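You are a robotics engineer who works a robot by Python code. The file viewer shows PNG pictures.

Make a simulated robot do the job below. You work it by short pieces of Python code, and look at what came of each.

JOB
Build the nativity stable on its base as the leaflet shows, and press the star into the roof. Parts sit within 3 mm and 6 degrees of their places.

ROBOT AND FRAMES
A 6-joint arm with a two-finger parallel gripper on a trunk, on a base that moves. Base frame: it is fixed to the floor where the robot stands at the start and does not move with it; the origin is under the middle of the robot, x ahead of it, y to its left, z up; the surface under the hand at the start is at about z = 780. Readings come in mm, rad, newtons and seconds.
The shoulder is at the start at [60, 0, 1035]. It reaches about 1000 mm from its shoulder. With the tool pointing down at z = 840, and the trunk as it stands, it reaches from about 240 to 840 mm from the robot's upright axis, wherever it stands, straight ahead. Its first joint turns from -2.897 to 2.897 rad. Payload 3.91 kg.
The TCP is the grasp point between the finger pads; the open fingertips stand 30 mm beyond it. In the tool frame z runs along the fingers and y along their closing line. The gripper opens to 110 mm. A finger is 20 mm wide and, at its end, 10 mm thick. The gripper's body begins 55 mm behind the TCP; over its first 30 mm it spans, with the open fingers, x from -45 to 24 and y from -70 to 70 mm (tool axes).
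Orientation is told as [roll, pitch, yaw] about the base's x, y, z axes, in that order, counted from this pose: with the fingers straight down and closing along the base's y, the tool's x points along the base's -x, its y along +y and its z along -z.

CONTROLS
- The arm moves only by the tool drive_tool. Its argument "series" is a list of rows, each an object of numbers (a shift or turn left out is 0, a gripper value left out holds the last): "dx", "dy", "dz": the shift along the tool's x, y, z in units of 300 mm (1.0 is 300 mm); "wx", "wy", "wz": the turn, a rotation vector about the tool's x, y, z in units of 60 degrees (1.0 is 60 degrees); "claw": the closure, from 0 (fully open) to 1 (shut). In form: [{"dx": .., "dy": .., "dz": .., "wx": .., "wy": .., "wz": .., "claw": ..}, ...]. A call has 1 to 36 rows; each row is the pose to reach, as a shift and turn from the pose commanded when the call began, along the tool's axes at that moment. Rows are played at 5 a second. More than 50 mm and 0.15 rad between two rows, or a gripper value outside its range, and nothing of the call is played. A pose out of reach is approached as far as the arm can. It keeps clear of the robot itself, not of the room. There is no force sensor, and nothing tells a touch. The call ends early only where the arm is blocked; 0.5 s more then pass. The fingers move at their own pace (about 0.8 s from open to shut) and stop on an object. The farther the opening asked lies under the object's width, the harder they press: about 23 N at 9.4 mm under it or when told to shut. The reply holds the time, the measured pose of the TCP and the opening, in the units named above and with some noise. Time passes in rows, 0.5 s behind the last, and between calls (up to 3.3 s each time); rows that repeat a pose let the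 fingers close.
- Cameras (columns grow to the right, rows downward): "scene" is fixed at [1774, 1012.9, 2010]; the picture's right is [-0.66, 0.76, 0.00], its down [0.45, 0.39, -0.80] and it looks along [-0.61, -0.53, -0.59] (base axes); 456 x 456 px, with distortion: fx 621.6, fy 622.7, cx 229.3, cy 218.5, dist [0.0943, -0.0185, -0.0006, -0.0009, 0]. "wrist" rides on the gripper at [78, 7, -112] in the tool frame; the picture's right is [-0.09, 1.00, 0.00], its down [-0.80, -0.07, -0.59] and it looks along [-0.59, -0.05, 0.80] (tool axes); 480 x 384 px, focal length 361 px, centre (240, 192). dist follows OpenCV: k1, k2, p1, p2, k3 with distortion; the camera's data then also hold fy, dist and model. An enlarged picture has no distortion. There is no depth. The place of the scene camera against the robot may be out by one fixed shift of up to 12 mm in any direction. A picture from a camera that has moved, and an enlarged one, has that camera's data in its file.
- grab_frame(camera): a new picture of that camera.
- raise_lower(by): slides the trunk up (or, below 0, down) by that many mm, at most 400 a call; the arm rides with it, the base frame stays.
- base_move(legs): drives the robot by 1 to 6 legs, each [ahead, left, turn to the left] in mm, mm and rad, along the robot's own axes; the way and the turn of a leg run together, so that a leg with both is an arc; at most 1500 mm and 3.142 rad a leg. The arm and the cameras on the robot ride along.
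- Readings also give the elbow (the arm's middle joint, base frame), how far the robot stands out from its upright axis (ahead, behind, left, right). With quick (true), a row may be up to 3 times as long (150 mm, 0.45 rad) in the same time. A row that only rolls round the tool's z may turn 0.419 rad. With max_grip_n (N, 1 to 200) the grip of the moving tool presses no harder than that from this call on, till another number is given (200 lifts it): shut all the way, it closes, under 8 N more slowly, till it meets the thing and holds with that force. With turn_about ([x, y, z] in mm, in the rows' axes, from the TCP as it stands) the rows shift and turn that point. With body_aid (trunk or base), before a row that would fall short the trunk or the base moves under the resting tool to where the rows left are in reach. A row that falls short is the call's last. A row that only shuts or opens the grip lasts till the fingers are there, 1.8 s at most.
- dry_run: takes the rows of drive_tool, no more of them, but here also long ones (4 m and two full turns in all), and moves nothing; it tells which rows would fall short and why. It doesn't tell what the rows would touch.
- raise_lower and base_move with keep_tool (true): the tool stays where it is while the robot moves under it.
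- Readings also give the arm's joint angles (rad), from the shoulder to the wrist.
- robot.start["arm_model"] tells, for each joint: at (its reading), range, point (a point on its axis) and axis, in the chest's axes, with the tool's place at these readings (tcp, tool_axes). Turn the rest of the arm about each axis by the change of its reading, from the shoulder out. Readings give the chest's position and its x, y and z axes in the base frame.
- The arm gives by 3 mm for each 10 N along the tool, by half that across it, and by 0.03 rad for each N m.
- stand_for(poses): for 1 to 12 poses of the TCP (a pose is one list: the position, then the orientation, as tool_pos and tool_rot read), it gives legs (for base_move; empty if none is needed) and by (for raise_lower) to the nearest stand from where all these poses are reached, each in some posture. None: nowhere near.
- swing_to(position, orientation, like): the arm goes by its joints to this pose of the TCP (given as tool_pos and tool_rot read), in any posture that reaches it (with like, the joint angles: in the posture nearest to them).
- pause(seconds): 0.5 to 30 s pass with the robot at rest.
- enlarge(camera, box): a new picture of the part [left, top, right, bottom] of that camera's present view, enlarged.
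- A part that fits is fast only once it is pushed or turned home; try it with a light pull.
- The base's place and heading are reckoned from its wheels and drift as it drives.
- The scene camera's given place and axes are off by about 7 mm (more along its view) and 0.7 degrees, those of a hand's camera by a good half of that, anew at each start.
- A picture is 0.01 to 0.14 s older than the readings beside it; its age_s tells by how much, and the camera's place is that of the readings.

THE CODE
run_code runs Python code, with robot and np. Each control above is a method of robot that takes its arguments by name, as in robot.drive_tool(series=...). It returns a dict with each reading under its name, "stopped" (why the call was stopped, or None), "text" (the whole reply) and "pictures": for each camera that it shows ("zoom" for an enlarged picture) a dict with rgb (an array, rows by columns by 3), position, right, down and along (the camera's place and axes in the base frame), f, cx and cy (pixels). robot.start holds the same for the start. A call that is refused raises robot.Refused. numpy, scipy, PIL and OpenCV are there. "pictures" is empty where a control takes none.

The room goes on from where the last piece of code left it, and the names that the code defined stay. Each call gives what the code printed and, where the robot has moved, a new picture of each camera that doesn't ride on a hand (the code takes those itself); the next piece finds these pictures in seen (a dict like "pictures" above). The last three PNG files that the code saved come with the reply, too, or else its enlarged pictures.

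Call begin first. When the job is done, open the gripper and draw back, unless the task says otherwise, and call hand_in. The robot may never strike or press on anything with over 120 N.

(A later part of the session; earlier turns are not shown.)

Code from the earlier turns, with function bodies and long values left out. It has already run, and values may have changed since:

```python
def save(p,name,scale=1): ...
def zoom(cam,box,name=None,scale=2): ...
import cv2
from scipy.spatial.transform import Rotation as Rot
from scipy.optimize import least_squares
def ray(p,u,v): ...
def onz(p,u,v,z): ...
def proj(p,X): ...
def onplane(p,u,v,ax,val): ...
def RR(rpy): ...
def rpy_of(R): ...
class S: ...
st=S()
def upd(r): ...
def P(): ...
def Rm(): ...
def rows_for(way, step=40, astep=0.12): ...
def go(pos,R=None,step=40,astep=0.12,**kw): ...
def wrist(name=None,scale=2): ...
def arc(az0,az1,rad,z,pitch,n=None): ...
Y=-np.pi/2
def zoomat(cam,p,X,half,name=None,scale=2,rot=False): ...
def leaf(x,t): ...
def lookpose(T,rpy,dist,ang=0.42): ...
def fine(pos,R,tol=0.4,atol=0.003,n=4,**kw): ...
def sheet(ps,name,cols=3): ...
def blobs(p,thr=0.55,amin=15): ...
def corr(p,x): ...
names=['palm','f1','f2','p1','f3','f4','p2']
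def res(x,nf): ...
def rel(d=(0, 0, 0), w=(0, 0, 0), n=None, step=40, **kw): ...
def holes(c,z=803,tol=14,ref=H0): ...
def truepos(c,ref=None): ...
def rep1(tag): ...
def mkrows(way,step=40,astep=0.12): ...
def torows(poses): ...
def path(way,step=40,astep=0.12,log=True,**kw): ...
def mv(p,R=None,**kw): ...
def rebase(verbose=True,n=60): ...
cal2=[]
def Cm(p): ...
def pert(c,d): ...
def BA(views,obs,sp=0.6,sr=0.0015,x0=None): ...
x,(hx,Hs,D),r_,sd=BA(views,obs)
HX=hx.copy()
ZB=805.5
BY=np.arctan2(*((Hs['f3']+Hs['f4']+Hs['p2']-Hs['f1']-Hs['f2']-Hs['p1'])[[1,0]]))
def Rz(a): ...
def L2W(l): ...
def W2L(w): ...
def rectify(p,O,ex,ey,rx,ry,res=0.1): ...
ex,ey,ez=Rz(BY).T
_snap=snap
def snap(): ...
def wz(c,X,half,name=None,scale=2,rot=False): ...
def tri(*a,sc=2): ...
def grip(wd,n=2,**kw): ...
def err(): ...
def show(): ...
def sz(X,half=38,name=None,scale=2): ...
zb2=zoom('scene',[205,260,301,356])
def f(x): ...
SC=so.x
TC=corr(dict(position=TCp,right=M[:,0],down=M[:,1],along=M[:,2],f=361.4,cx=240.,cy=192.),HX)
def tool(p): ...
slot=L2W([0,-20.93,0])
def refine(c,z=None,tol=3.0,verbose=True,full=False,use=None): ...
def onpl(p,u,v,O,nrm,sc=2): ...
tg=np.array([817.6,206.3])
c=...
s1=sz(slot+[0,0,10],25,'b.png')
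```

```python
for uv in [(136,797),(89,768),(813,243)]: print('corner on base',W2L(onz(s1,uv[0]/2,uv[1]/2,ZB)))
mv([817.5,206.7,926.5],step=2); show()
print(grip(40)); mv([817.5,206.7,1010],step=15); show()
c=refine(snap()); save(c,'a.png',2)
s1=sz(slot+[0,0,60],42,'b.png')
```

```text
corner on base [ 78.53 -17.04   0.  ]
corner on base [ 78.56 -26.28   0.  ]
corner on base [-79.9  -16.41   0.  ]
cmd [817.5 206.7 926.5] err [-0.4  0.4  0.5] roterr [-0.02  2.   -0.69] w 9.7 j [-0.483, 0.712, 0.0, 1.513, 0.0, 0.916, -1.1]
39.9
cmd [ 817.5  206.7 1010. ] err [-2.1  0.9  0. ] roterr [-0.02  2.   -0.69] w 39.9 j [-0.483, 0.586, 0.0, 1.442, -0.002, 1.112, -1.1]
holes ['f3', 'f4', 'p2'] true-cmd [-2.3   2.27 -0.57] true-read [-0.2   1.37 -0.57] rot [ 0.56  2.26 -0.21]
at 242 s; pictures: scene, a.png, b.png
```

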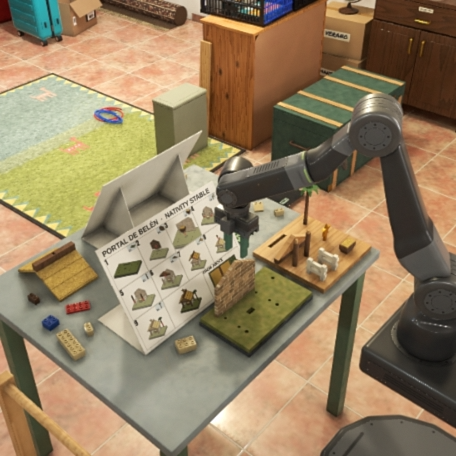

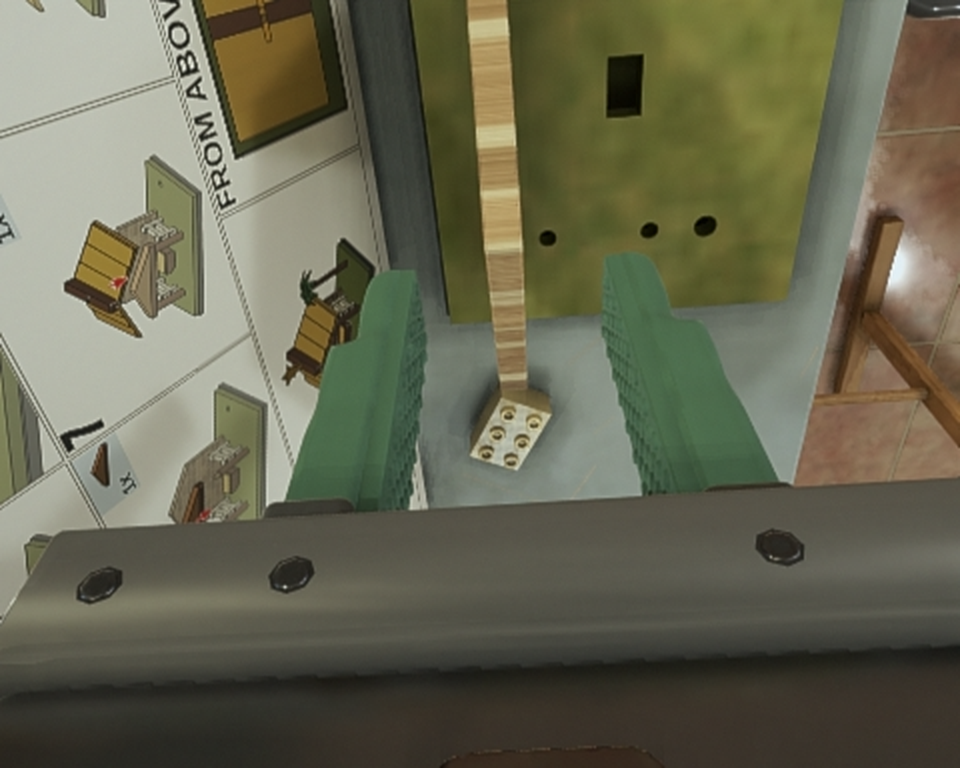

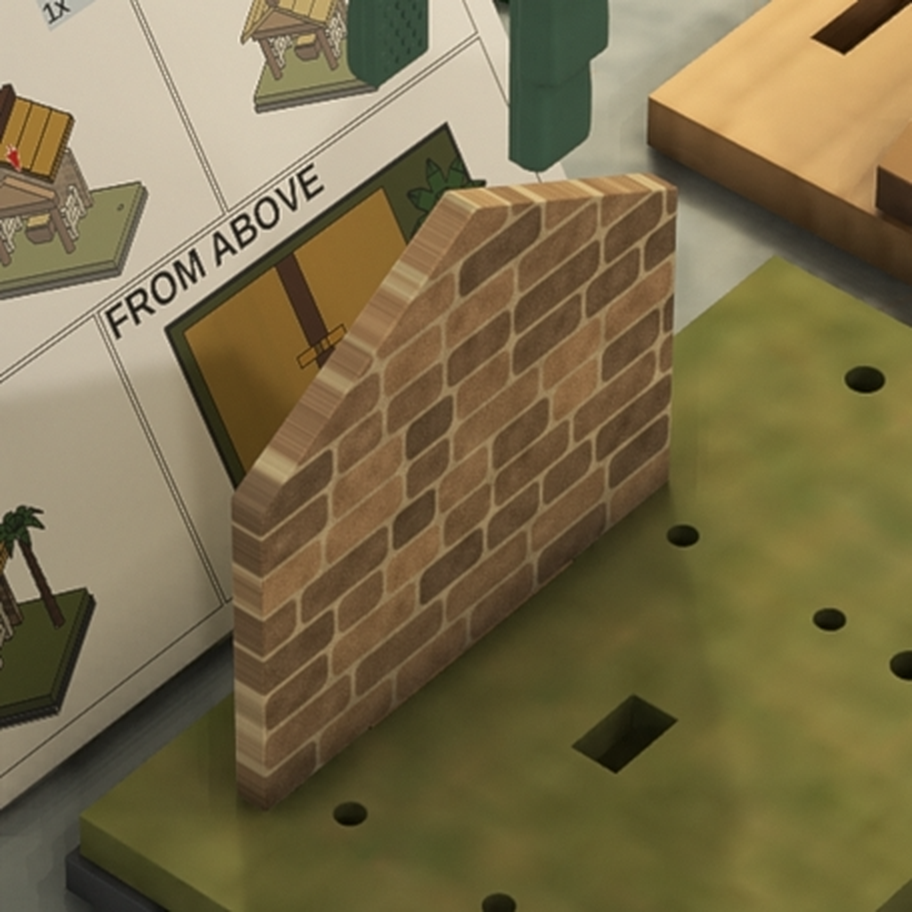

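```python
Mc=np.array([418,314,815.])
path([([817.5,230,1060],None),([600,330,1060],[0,0,Y])])
p=lookpose(Mc,[0,0.4,Y],250,0.42); print(p); mv(p+[0,0,60],[0,0.4,Y]); mv(p); c=snap(); m1=wz(c,Mc,60,'a.png')
p=lookpose(Mc,[0,-0.45,Y],250,0.42); print(p); print(robot.dry_run(series=torows(mkrows([(p,[0,-0.45,Y])])))['text']); mv(p,[0,-0.45,Y]); show(); c=snap(); m2=wz(c,Mc,60,'b.png')
m3=sz(Mc,20,'c.png')
```

```text
[418.5  290.77 931.42]
[418.5  386.13 909.28]
every row is in reach
cmd [418.5  386.13 909.28] err [-0.5   1.47 -0.08] roterr [ 1.  -0.  -4.2] w 39.9 j [0.677, 0.48, 0.0, 2.005, 0.768, 0.398, -1.351]
at 251 s; pictures: scene, a.png, b.png, c.png
```

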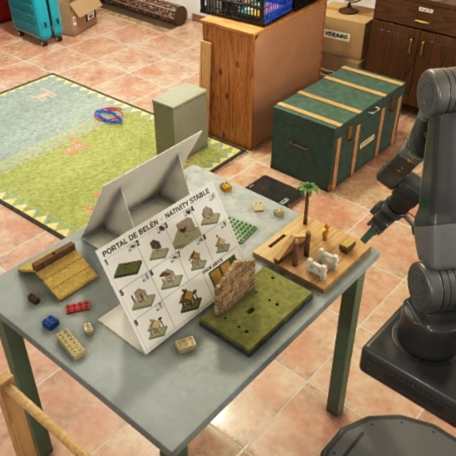

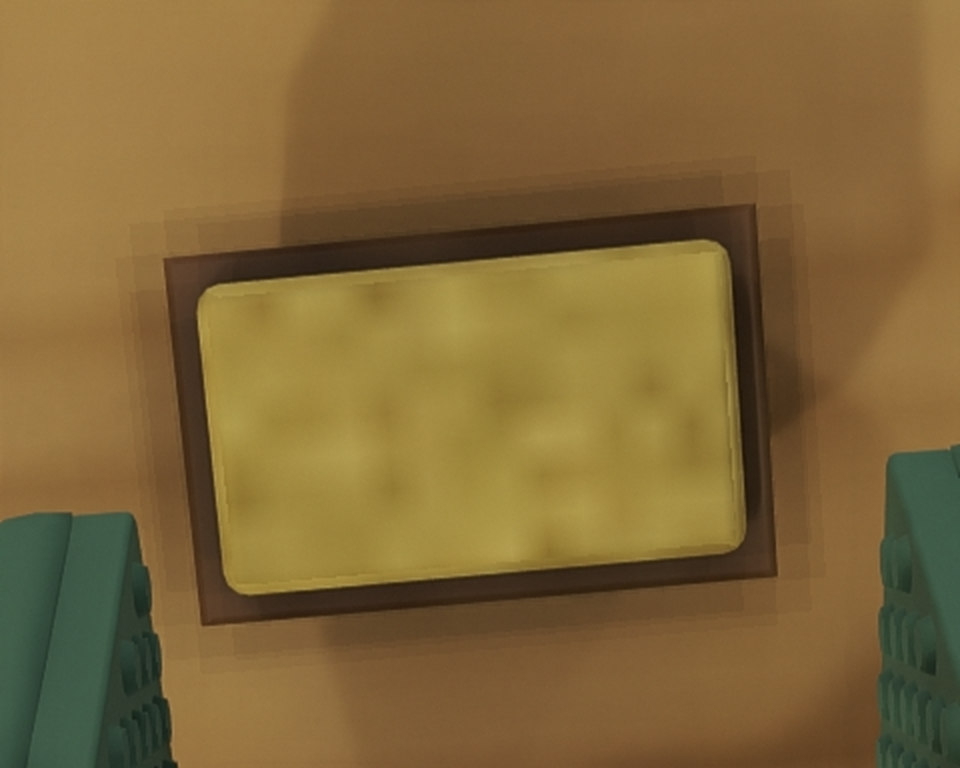

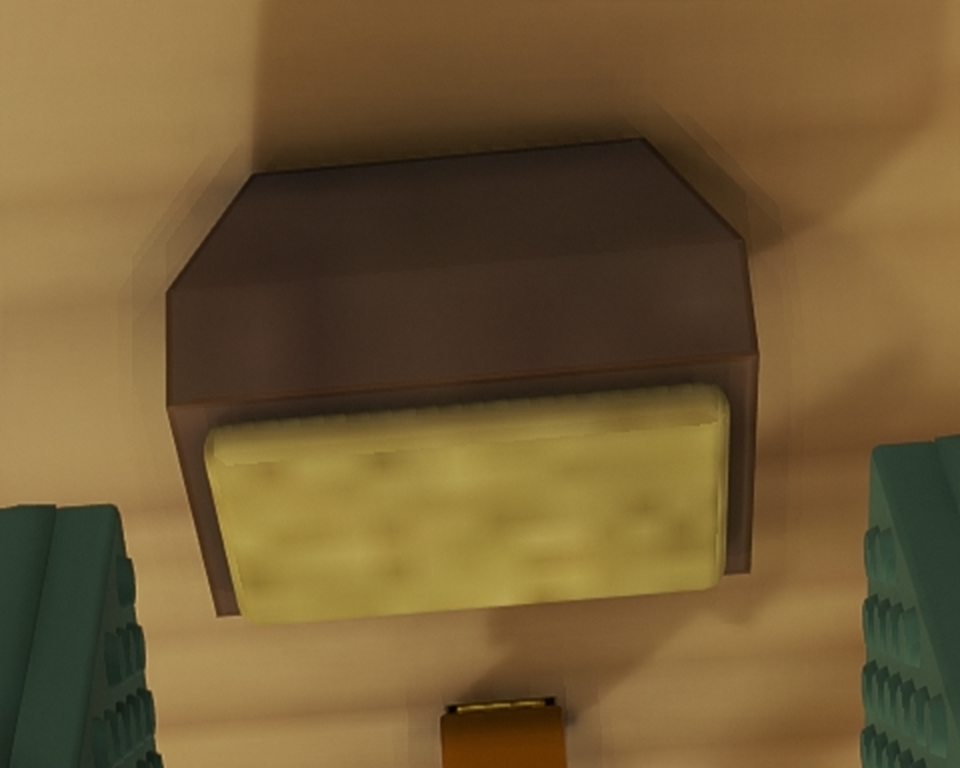

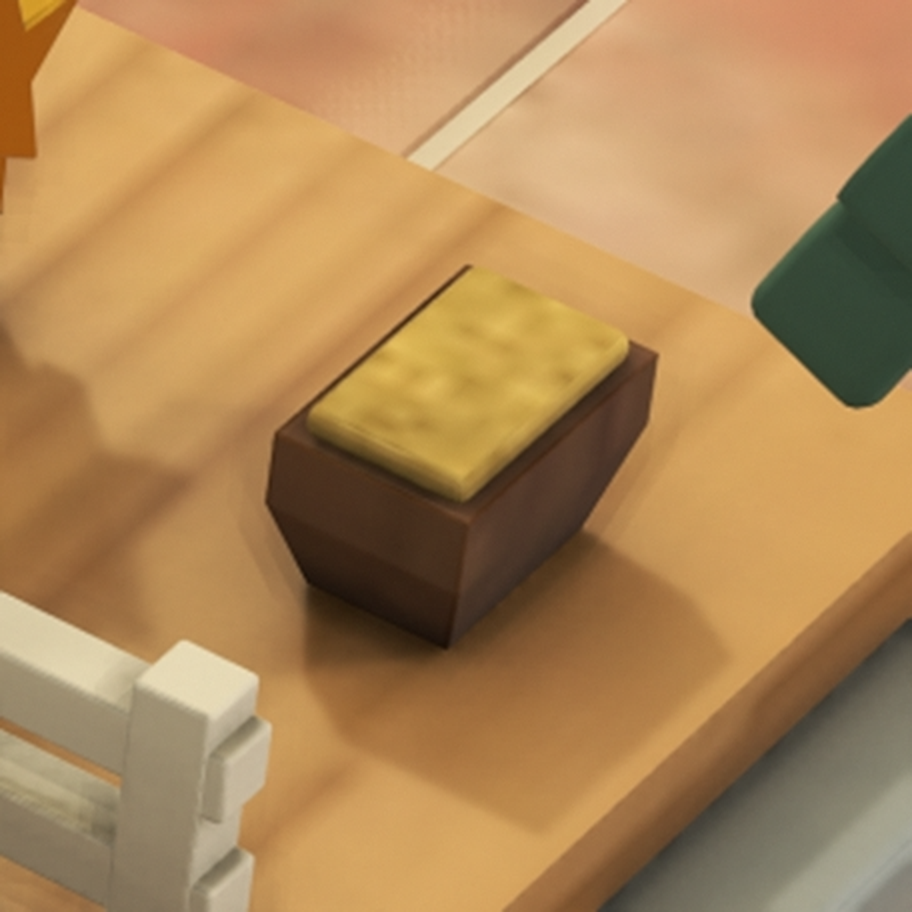

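```python
for n,a,b,s_ in [('FL',(164,259),(167,408),(658,353)),('FR',(755,204),(759,354),(470,519)),('BL',(202,625),(217,615),(469,265)),('BR',(777,575),(750,572),(274,436))]:
    print(n,*tri((m1,a),(m2,b)),*tri((m1,a),(m2,b),(m3,s_)))
print('botFL',*tri((m2,(252,175)),(m3,(582,530))),'botFR',*tri((m2,(643,138)),(m3,(448,649))),'midFL',*tri((m2,(166,293)),(m3,(649,422))))
```

```text
FL [392.65 326.05 824.82] [0.39 0.39] [392.61 326.16 825.2 ] [0.49 0.38 0.24]
FR [440.63 326.64 824.69] [0.33 0.33] [440.35 326.97 825.75] [0.61 0.64 0.59]
BL [392.94 296.22 824.64] [0.44 0.44] [392.88 296.52 825.14] [0.61 0.39 0.31]
BR [440.96 296.83 824.87] [0.37 0.37] [440.9  296.98 825.04] [0.43 0.34 0.13]
botFL [399.23 322.31 797.03] [0.03 0.03] botFR [433.12 322.87 797.37] [0.22 0.22] midFL [392.18 326.29 813.23] [0.22 0.22]
at 251 s; pictures: none, as the robot has not moved
```

```python
Rg=RR([0,-0.2,Y+BY]); Mg=np.array([416.75,311.55,817.]); pg=Mg-Rg@np.array([0,0,20.]); print(pg)
print(grip(66))
path([(pg+[0,10,70],Rg),(pg+[0,0,35],Rg)],step=25); show()
mv(pg,step=8); show(); c=snap(); save(c,'a.png',2)
print(grip(53)); print(grip(0,n=4)); show(); mg=snap(); mgz=wz(mg,Mg,100,'b.png')
```

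```text
[416.7  315.52 836.6 ]
65.6
cmd [416.7  315.52 871.6 ] err [ 0.7   0.58 -0.2 ] roterr [ 1.02 -1.95  1.5 ] w 65.6 j [0.449, 0.67, 0.0, 1.843, 0.202, 0.457, -0.637]
cmd [416.7  315.52 836.6 ] err [-0.8   1.78 -0.4 ] roterr [ 1.02 -1.95  1.5 ] w 65.6 j [0.454, 0.757, 0.0, 1.845, 0.25, 0.372, -0.691]
52.6
47.2
cmd [416.7  315.52 836.6 ] err [0.3  0.38 0.1 ] roterr [1.   0.01 1.1 ] w 47.2 j [0.45, 0.757, 0.0, 1.845, 0.246, 0.372, -0.686]
at 257 s; pictures: scene, a.png, b.png
```

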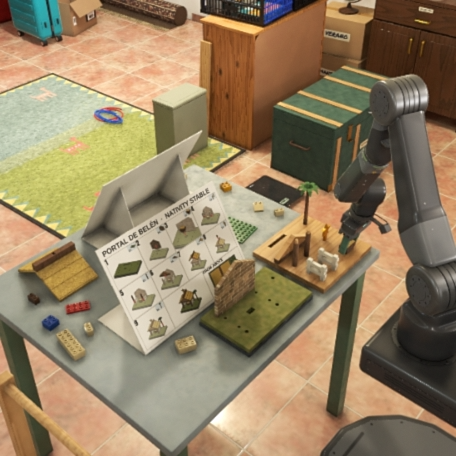

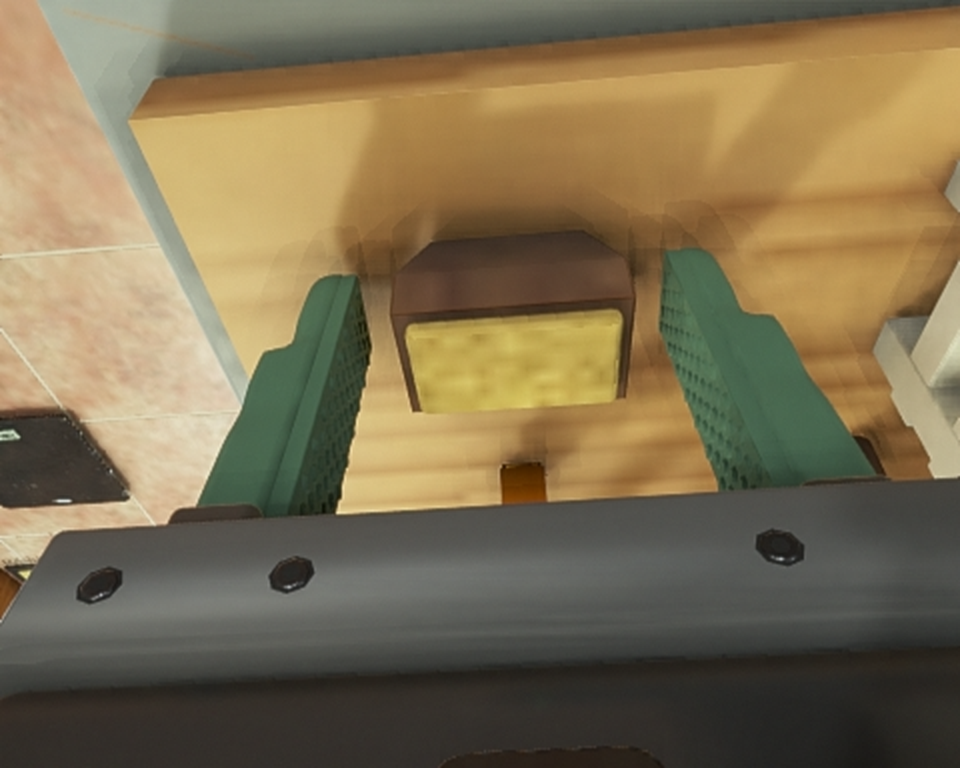

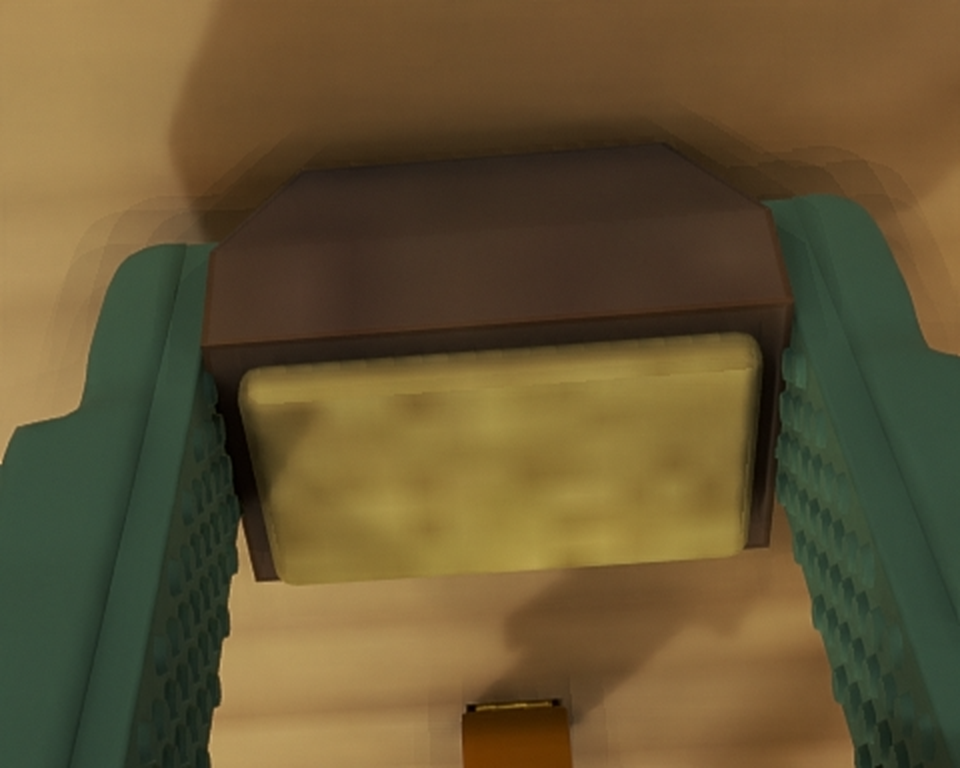

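```python
mv(st.cp+[0,0,24],step=3); show(); c=snap(); ml=wz(c,Mg+[0,0,10],100,'a.png')
mh=L2W([-0.07,33.92,0]); pt=pg+(mh-np.array([416.75,311.55,797])); print(pt)
path([([pg[0],330,990],None),([pt[0],330,990],None),([pt[0],pt[1]+15,900],None),(pt+[0,0,22],None,10)],step=30); show()
c=refine(snap()); mz=wz(c,mh+[0,0,15],100,'b.png'); s1=sz(mh+[0,0,20],25,'c.png')
```

```text
cmd [416.7  315.52 860.6 ] err [-0.9   0.28 -1.5 ] roterr [1.   0.01 1.1 ] w 47.2 j [0.45, 0.7, 0.0, 1.847, 0.215, 0.426, -0.651]
[816.83 265.77 845.1 ]
cmd [816.83 265.77 867.1 ] err [-2.03 -0.17  0.5 ] roterr [1.   0.01 1.1 ] w 47.2 j [-0.588, 0.712, 0.0, 1.878, -0.283, 0.398, 0.827]
holes ['palm', 'f1', 'f2', 'p1', 'f3', 'f4', 'p2'] true-cmd [-1.8   1.4  -0.26] true-read [ 0.23  1.57 -0.75] rot [ 1.98 -0.37  1.22]
at 265 s; pictures: scene, a.png, b.png, c.png
```

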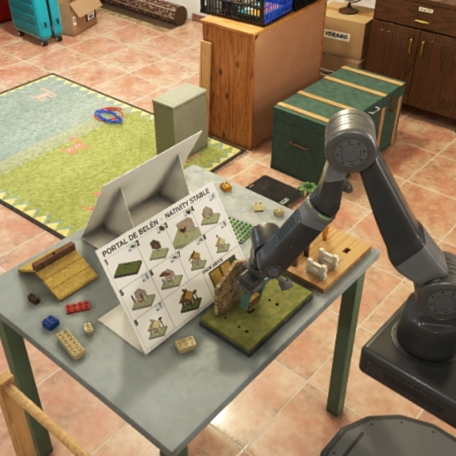

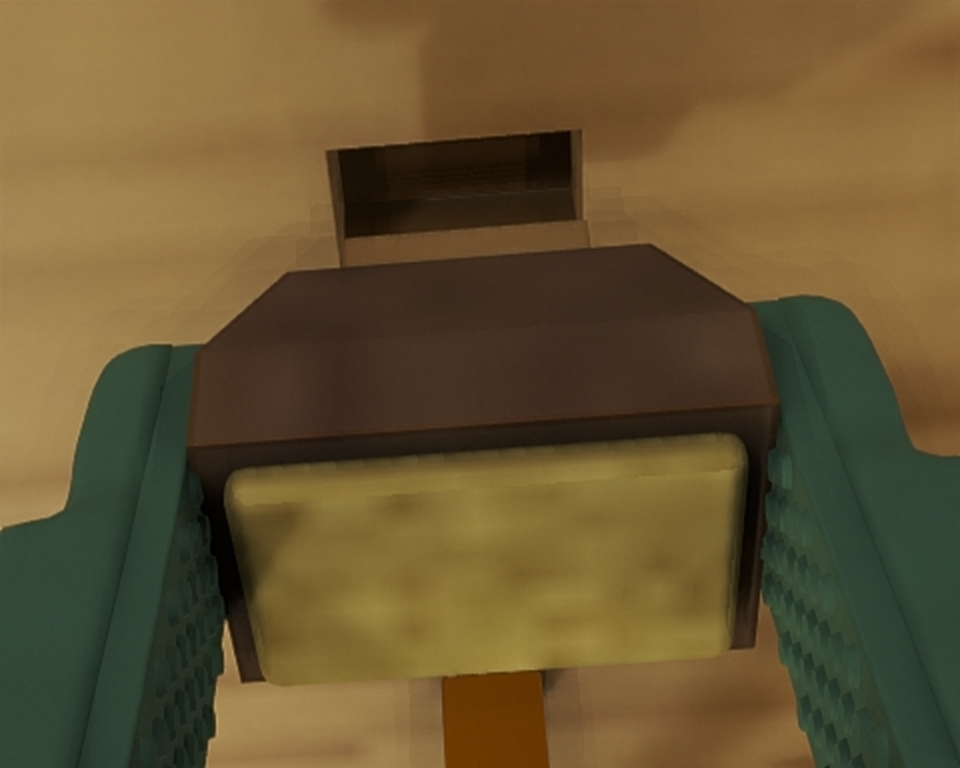

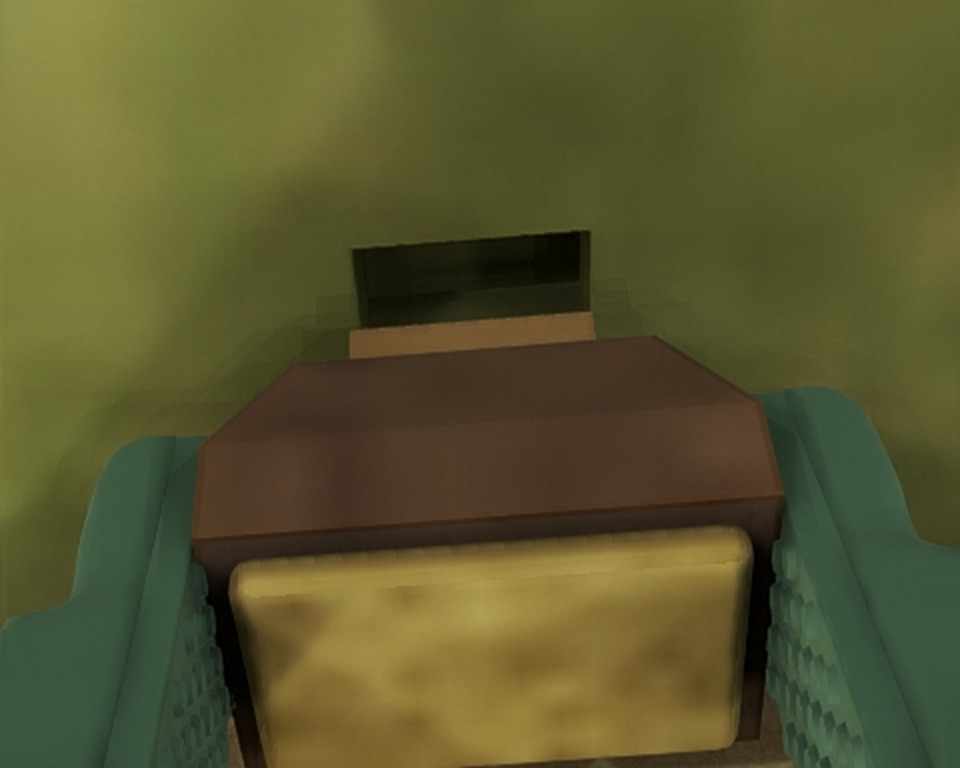

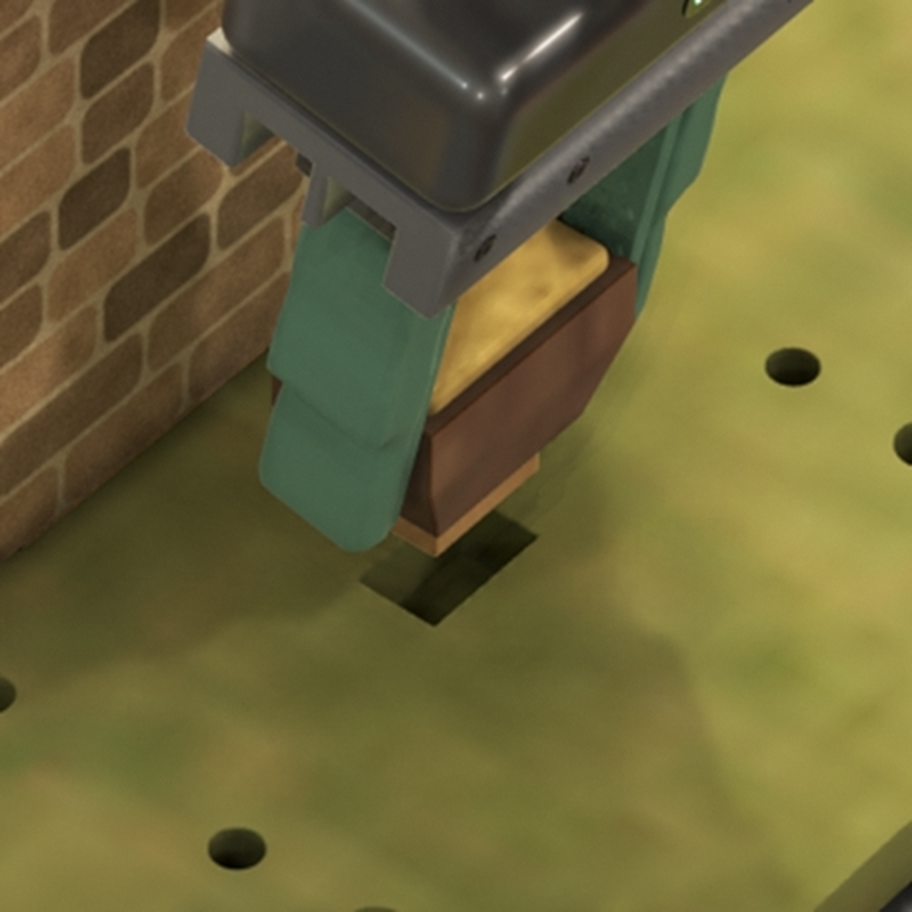

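```python
print('hole scene',[W2L(onz(s1,u/2,v/2,ZB)) for u,v in [(433,626),(538,537),(360,580),(237,848),(793,367)]])
print('hole wrist',[W2L(onz(mz,u/2,v/2,ZB)) for u,v in [(351,249),(591,230)]])
SC[:3]+=Cm(zb2).T@np.array([0.15,0.3,0]); s1['position']=s1['position']+[0.15,0.3,0]
pts={}
for n,a,b in [('tabL',(350,331),(539,468)),('tabR',(593,312),(436,556)),('botL',(293,365),(582,413)),('botR',(656,336),(437,537)),('topL',(192,541),(636,263)),('topR',(784,495),(430,431))]:
    X,e=tri((mz,a),(s1,b)); pts[n]=X; print(n,W2L(X),e,'tool',c['R'].T@(X-c['P']))
```

```text
hole scene [array([12.34, 40.85,  0.  ]), array([-12.31,  41.04,   0.  ]), array([11.94, 26.53,  0.  ]), array([65.76, 47.68,  0.  ]), array([-65.99,  47.7 ,   0.  ])]
hole wrist [array([-12.4 ,  41.27,   0.  ]), array([12.47, 41.23,  0.  ])]
tabL [-12.46  40.88  13.75] [0.04 0.04] tool [ 10.91 -10.61  46.35]
tabR [11.51 40.61 13.36] [0.04 0.04] tool [10.7  13.35 46.8 ]
botL [-17.29  44.87  23.98] [0.07 0.07] tool [ 12.81 -15.44  35.53]
botR [16.45 44.6  23.48] [0.06 0.06] tool [12.61 18.3  36.1 ]
topL [-24.2   48.67  51.67] [0.11 0.11] tool [ 11.1  -22.33   7.64]
topR [23.3  48.51 51.8 ] [0.35 0.35] tool [10.87 25.16  7.57]
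at 265 s; pictures: none, as the robot has not moved
```

```python
def fixP(c):
    R=Cm(c)@Cm(TC).T; U,_,Vt=np.linalg.svd(R); R=U@Vt; c['R']=R; c['P']=c['position']-R@TC['position']; return c
print(c['P'],fixP(dict(c))['P'])
def snap(): return fixP(corr(_snap(),HX))
c=fixP(c)
peg=c['R'].T@((pts['tabL']+pts['tabR'])/2-7*ey-c['P']); print('peg in tool',peg)
def aim(peg,target,R): return np.asarray(target)-R@peg
tgt=L2W([0,34.0,0]); a=aim(peg,tgt,c['R']); print(a)
for h in (9,6,4):
    mv(a+[0,0,h]); c=refine(snap()); print('   peg at',W2L(c['P']+c['R']@peg))
```

```text
[815.03 267.17 866.85] [816.46 266.66 867.4 ]
peg in tool [ 4.53  0.02 48.4 ]
[816.93 266.92 853.85]
holes ['palm', 'f1', 'f2', 'p1', 'f3', 'f4', 'p2'] true-cmd [0.03 0.34 0.46] true-read [ 1.03 -1.06  0.56] rot [2.42 1.94 0.14]
   peg at [ 0.01 34.33  9.46]
holes ['palm', 'f1', 'f2', 'p1', 'f3', 'f4', 'p2'] true-cmd [-0.06  0.16  0.54] true-read [-0.39 -1.33 -0.16] rot [ 2.31  1.05 -0.41]
   peg at [-0.04 34.15  6.54]
holes ['palm', 'f1', 'f2', 'p1', 'f3', 'f4', 'p2'] true-cmd [-0.01  0.13  0.78] true-read [-0.92  0.39  0.42] rot [ 2.26  1.18 -0.4 ]
   peg at [-0.   34.11  4.78]
at 267 s; pictures: scene
```

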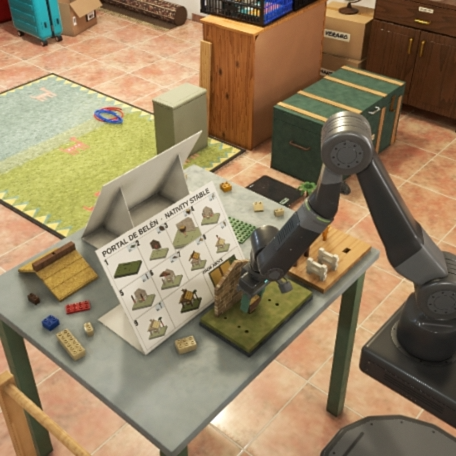

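```python
def refine(c,tol=3.0,verbose=True,use=None,sp=0.7,sr=0.003):
    B=blobs(c); ob=[]
    for n in (use or names):
        uv=proj(c,Hs[n])[0]; d=np.linalg.norm(Hs[n]-c['position']); i=np.linalg.norm(B[:,:2]-uv,axis=1).argmin()
        rad=(4.0 if n[0]=='f' else 5.2); ring=Hs[n]+rad*np.array([[np.cos(a),np.sin(a),0] for a in np.linspace(0,2*np.pi,32,endpoint=False)])
        A=cv2.contourArea(proj(c,ring).astype(np.float32))
        if np.linalg.norm(B[i,:2]-uv)*d/c['f']<tol and 0.8<B[i,2]/A<1.2: ob.append((n,B[i,:2]))
    s_px=0.05*c['f']/361.4
    def f(x):
        q=pert(c,x); return np.concatenate([(proj(q,Hs[n])[0]-uv)/s_px for n,uv in ob]+[x/np.r_[[sp]*3,[sr]*3]])
    x=least_squares(f,np.zeros(6),x_scale=[1,1,1,1e-3,1e-3,1e-3]).x; q=fixP(pert(c,x)); q['nh']=len(ob)
    if verbose: print('holes',len(ob),'true-cmd',q['P']-c['cp'],'rot',Rot.from_matrix(q['R']@c['cR'].T).as_rotvec()*1000)
    return q
E=[]
for v,l in zip(cal2,st.log[:38]):
    q=refine(fixP(corr(v,HX)),verbose=False)
    if q['nh']>=5: E.append(np.r_[q['P']-l[0],Rot.from_matrix(q['R']@l[1].T).as_rotvec()*1000,Rot.from_matrix(q['R']@l[3].T).as_rotvec()*1000])
E=np.array(E); print(len(E),E.mean(0),E.std(0))
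for h in (-2.5,-6,-9,-12,-14):
    mv(a+[0,0,h],step=1.1); c=refine(snap()); pl=W2L(c['P']+c['R']@peg); print(h,'   peg at',pl)
    if pl[2]-h>2.5: break
s1=sz(mh+[0,0,20],25,'c.png'); wz(c,mh+[0,0,15],100,'b.png');
```

```text
38 [ 0.02  0.35 -0.16 -0.21  0.26 -0.02 -0.22  0.36  0.14] [0.66 0.69 0.58 2.67 3.02 3.08 1.45 1.21 0.92]
holes 6 true-cmd [-0.2   0.34 -0.2 ] rot [2.11 1.35 0.49]
-2.5    peg at [-0.19 34.32 -2.7 ]
holes 6 true-cmd [0.03 0.25 0.68] rot [ 3.18  1.06 -0.27]
-6    peg at [ 0.05 34.28 -5.33]
holes 6 true-cmd [-0.21  0.32  0.31] rot [ 2.16  0.83 -0.27]
-9    peg at [-0.18 34.3  -8.69]
holes 6 true-cmd [-0.13  0.34  2.36] rot [ 1.83 -0.6   0.14]
-12    peg at [-0.03 34.3  -9.63]
holes 6 true-cmd [-0.14  0.37  4.34] rot [ 1.36 -0.78  0.39]
-14    peg at [-0.03 34.31 -9.65]
at 271 s; pictures: scene, c.png, b.png
```

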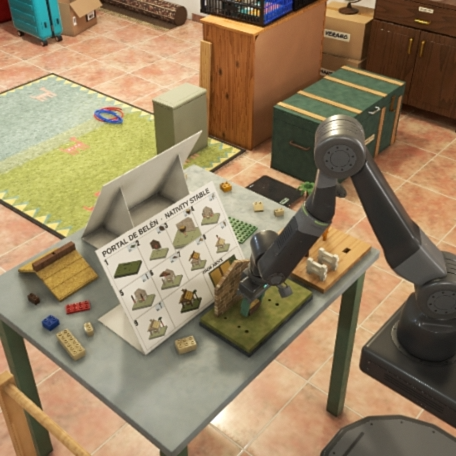

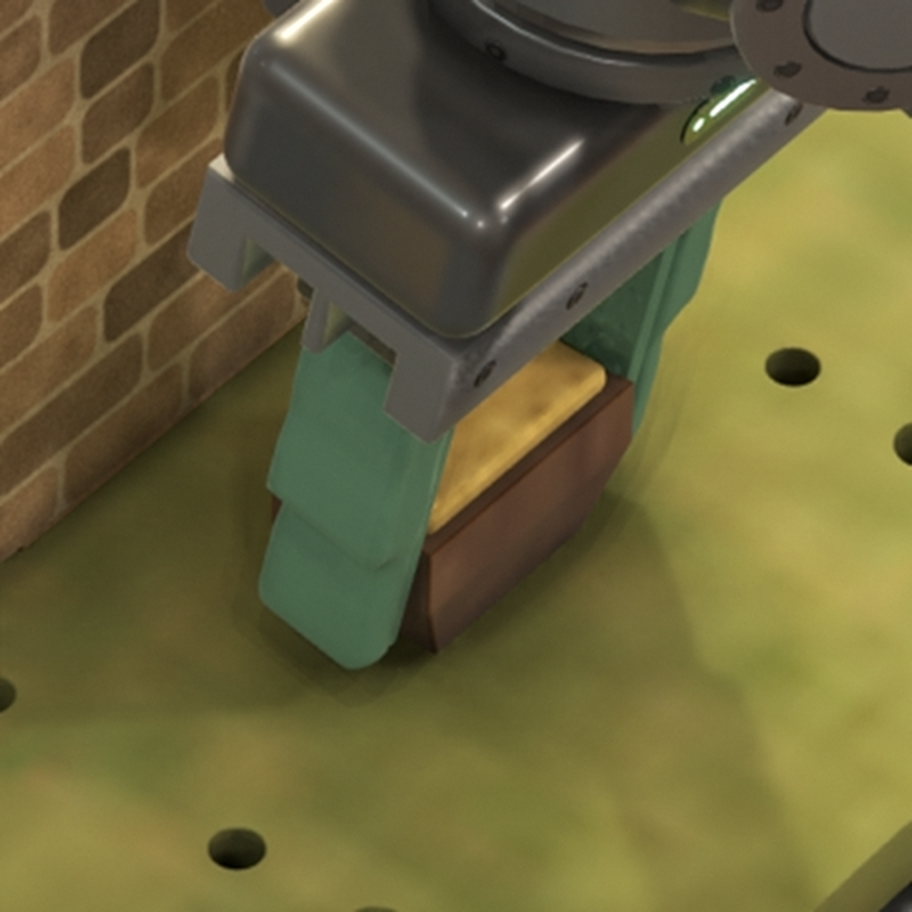

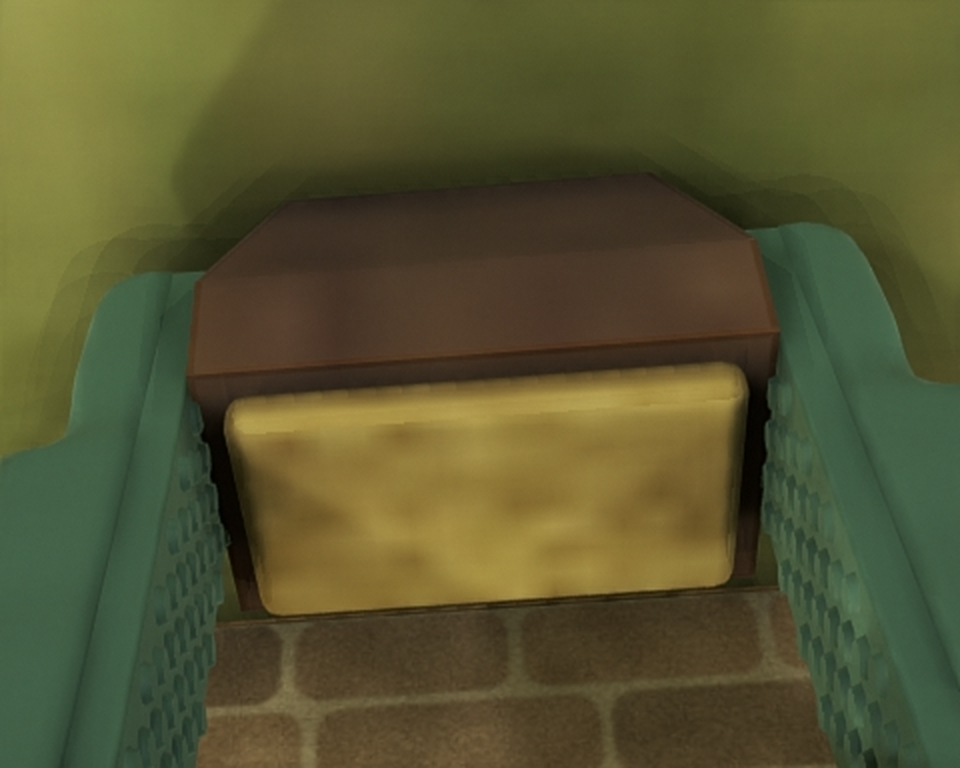

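```python
print('bottom corners',W2L(onz(s1,437/2,654/2,ZB)))
mv(a+[0,0,-10.3],step=2); print(grip(66)); mv(st.cp+[0,8,45],step=10); mv(st.cp+[0,40,90]); 
sz(mh+[0,0,20],25,'c.png')
Fc=np.array([550,312,835.])
p=lookpose(Fc,[0,0.4,Y],270,0.42); print(p); path([([700,330,1000],[0,0,Y]),(p+[0,0,30],[0,0.4,Y]),(p,None)]); c=snap(); f1=wz(c,Fc,100,'a.png')
p=lookpose(Fc,[0,-0.1,-0.3],270,0.42); print(p); path([(p+[0,0,30],[0,-0.1,-0.3]),(p,None)]); show(); c=snap(); f2=wz(c,Fc,100,'b.png')
```

```text
bottom corners [16.61 45.26  0.  ]
65.9
[551.1  289.17 971.41]
[506.99 326.46 965.66]
cmd [506.99 326.46 965.66] err [-0.09  1.04 -2.06] roterr [ 5.41 -2.72  1.6 ] w 65.9 j [0.253, 0.433, 0.0, 1.833, 0.133, 0.88, -1.609]
at 281 s; pictures: scene, c.png, a.png, b.png
```

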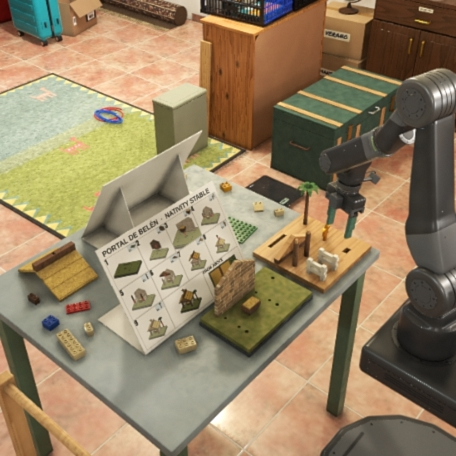

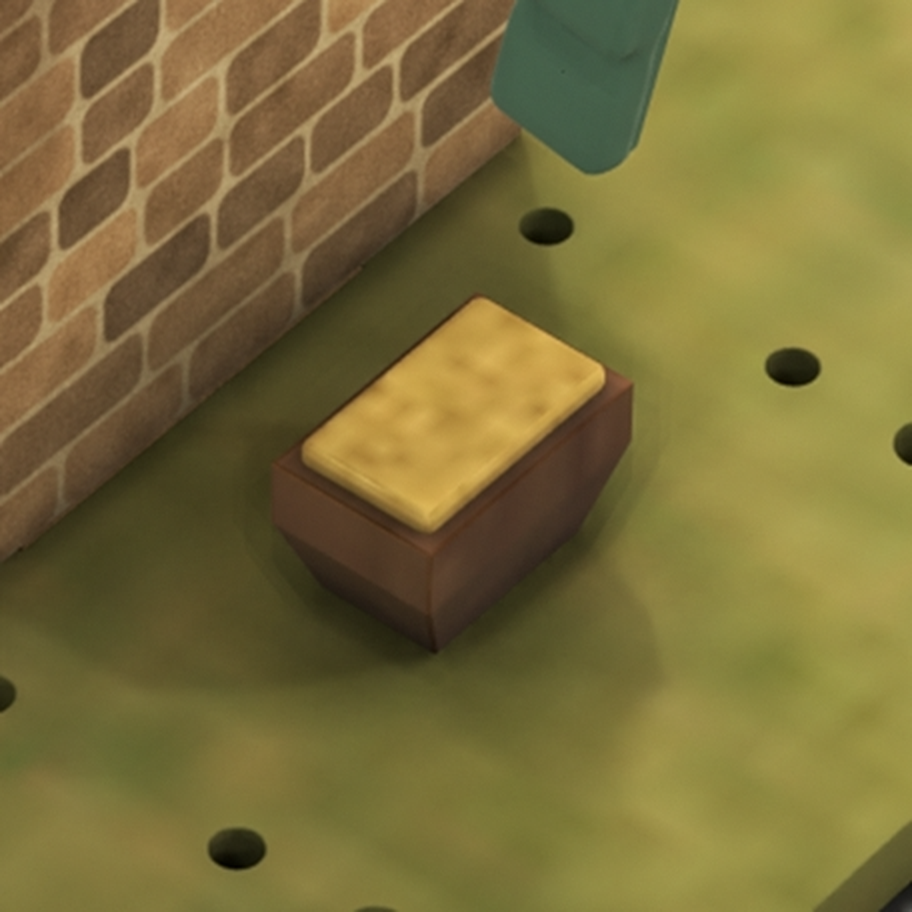

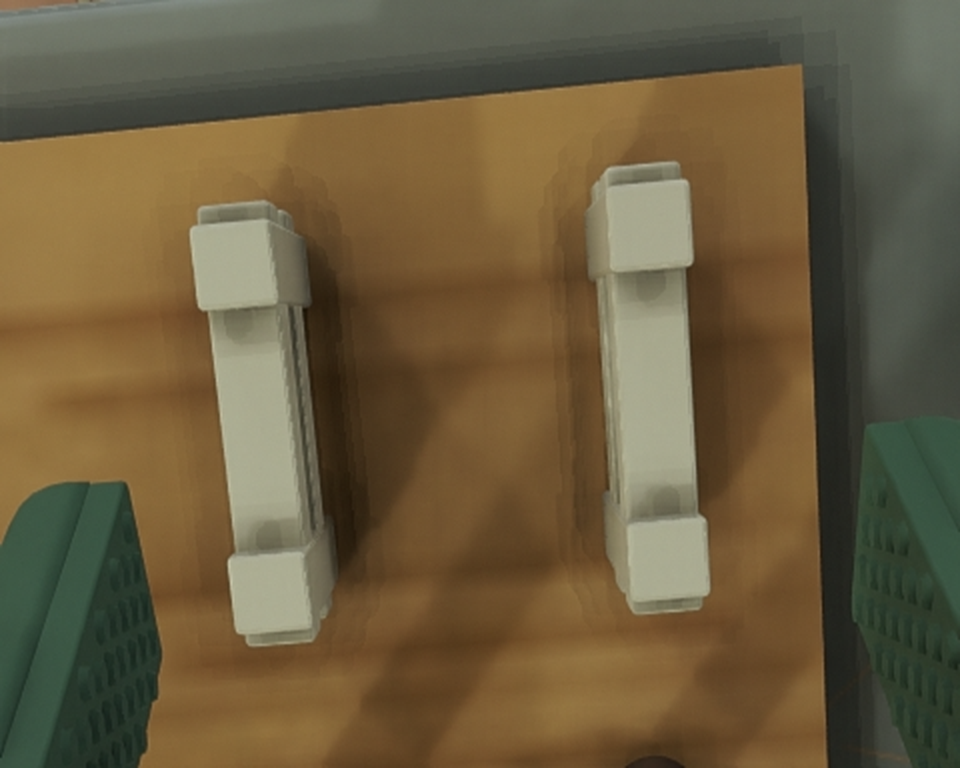

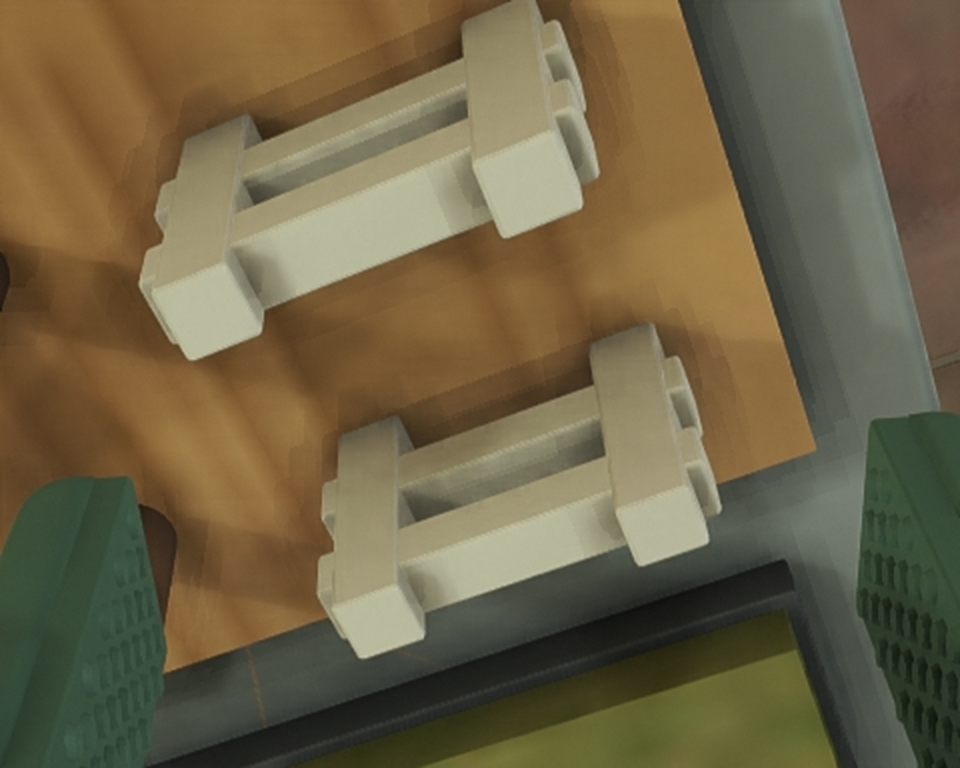

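```python
f3=sz([550,312,825],24,'a.png')
def cen(*q): return tuple(np.mean(q,0))
A1=(cen((190,226),(271,220),(279,304),(198,310)),cen((472,158),(552,130),(583,206),(504,239)))
A2=(cen((228,553),(305,548),(313,627),(235,634)),cen((149,292),(227,261),(263,331),(191,361)))
B1=(cen((606,186),(689,179),(694,265),(610,272)),cen((615,510),(690,485),(710,542),(639,566)))
B2=(cen((626,521),(706,516),(711,596),(631,601)),cen((328,607),(402,582),(426,636),(362,659)))
for n,q in dict(A1=A1,A2=A2,B1=B1,B2=B2).items(): print(n,*tri((f1,q[0]),(f2,q[1])))
print('rail top',*tri((f1,(224,440)),(f2,(350,200))), onplane(f2,350/2,199/2,0,512.6), onplane(f2,340/2,170/2,0,512.6))
print('tray corner',*tri((f1,(803,65)),(f2,(816,450))))
print(onz(f1,190/2,226/2,850),onz(f1,271/2,220/2,850),onz(f1,213/2,350/2,845),onz(f1,283/2,345/2,845))
```

```text
A1 [516.16 331.49 848.8 ] [0.11 0.11]
A2 [516.67 284.12 849.21] [0.26 0.26]
B1 [575.65 332.25 849.44] [0.04 0.04]
B2 [576.18 284.72 849.32] [0.11 0.11]
rail top [511.42 307.16 843.63] [0.44 0.44] [512.6  307.06 840.73] [512.6  305.26 829.86]
tray corner [607.1  358.04 798.28] [0.08 0.08]
[510.55 337.38 850.  ] [522.17 337.27 850.  ] [511.25 319.97 845.  ] [521.65 319.89 845.  ]
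at 281 s; pictures: a.png
```

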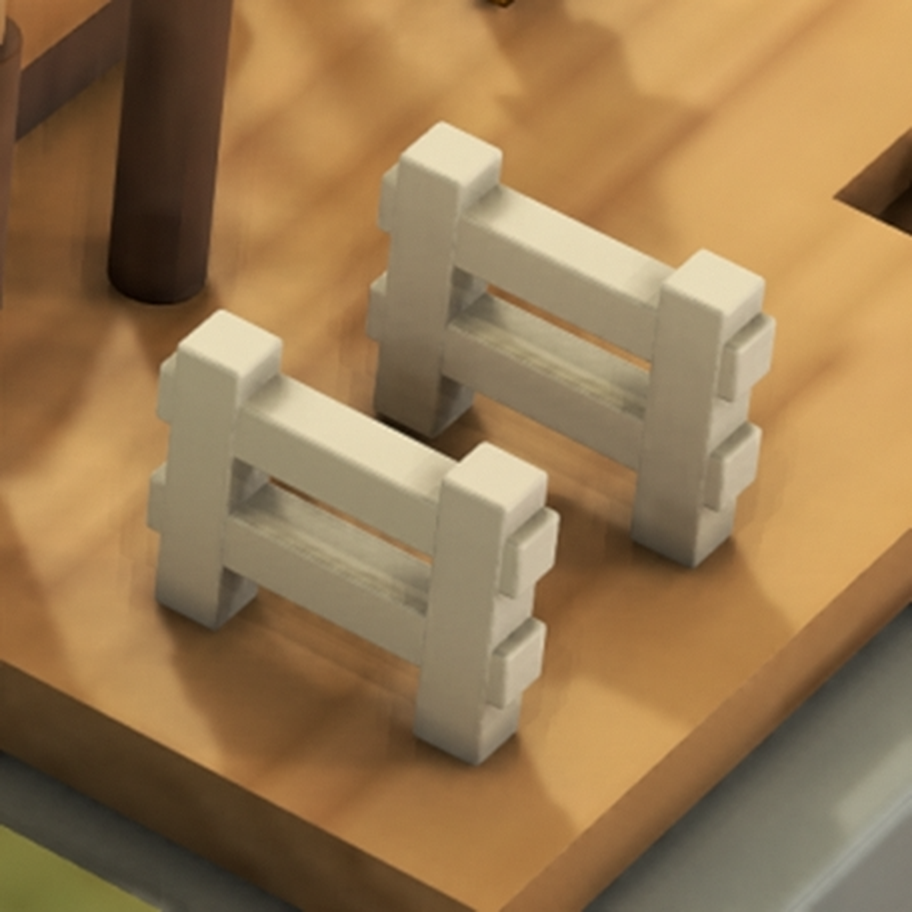

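```python
def pick(G,Rg,tz,wopen,wnear,up=26,name='a.png',half=100,above=70):
    pg=np.array(G)-Rg@np.array([0,0,tz]); grip(wopen)
    path([(pg-Rg[:,2]*(above+30),Rg),(pg-Rg[:,2]*above,Rg)],step=25)
    mv(pg,step=8); show(); c0=snap(); grip(wnear); w_=grip(0,n=4); show(); c=snap(); z=wz(c,G,half,name)
    return pg,c0,z
FB=np.array([575.9,308.5,826.]); Rg=RR([0,-0.2,Y+BY])
pg,c0,z0=pick(FB,Rg,13,28,15)
mv(st.cp+[0,0,24],step=3); show()
fh=L2W([65.9,23.95,0]); pt=pg+(fh-np.array([575.9,308.5,797.3])); print(pt)
path([([pg[0],330,950],None),([pt[0],330,950],None),([pt[0],pt[1]+10,910],None),(pt+[0,0,22],None,10)],step=30); show()
c=refine(snap()); fz=wz(c,fh+[0,10,20],100,'b.png'); s1=sz(fh+[0,0,20],22,'c.png')
```

```text
cmd [575.87 311.08 838.74] err [-0.47 -0.58 -1.64] roterr [ 3.01 -0.95  0.3 ] w 27.8 j [0.009, 0.707, 0.0, 2.053, 0.033, 0.183, -0.054]
cmd [575.87 311.08 838.74] err [-0.67  2.62 -0.14] roterr [ 5.01 -0.92  0.3 ] w 10.5 j [0.009, 0.705, 0.0, 2.054, 0.035, 0.183, -0.056]
cmd [575.87 311.08 862.74] err [0.13 1.62 0.36] roterr [ 5.01 -0.92  0.3 ] w 10.5 j [0.009, 0.634, 0.0, 2.051, 0.026, 0.26, -0.045]
[882.93 255.18 846.94]
cmd [882.93 255.18 868.94] err [0.97 0.02 0.36] roterr [ 5.01 -0.92  0.3 ] w 10.5 j [-0.698, 0.757, 0.0, 1.747, -0.262, 0.494, 0.909]
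holes 2 true-cmd [0.76 0.91 0.27] rot [ 2.89 -0.67  0.62]
at 297 s; pictures: scene, a.png, b.png, c.png
```

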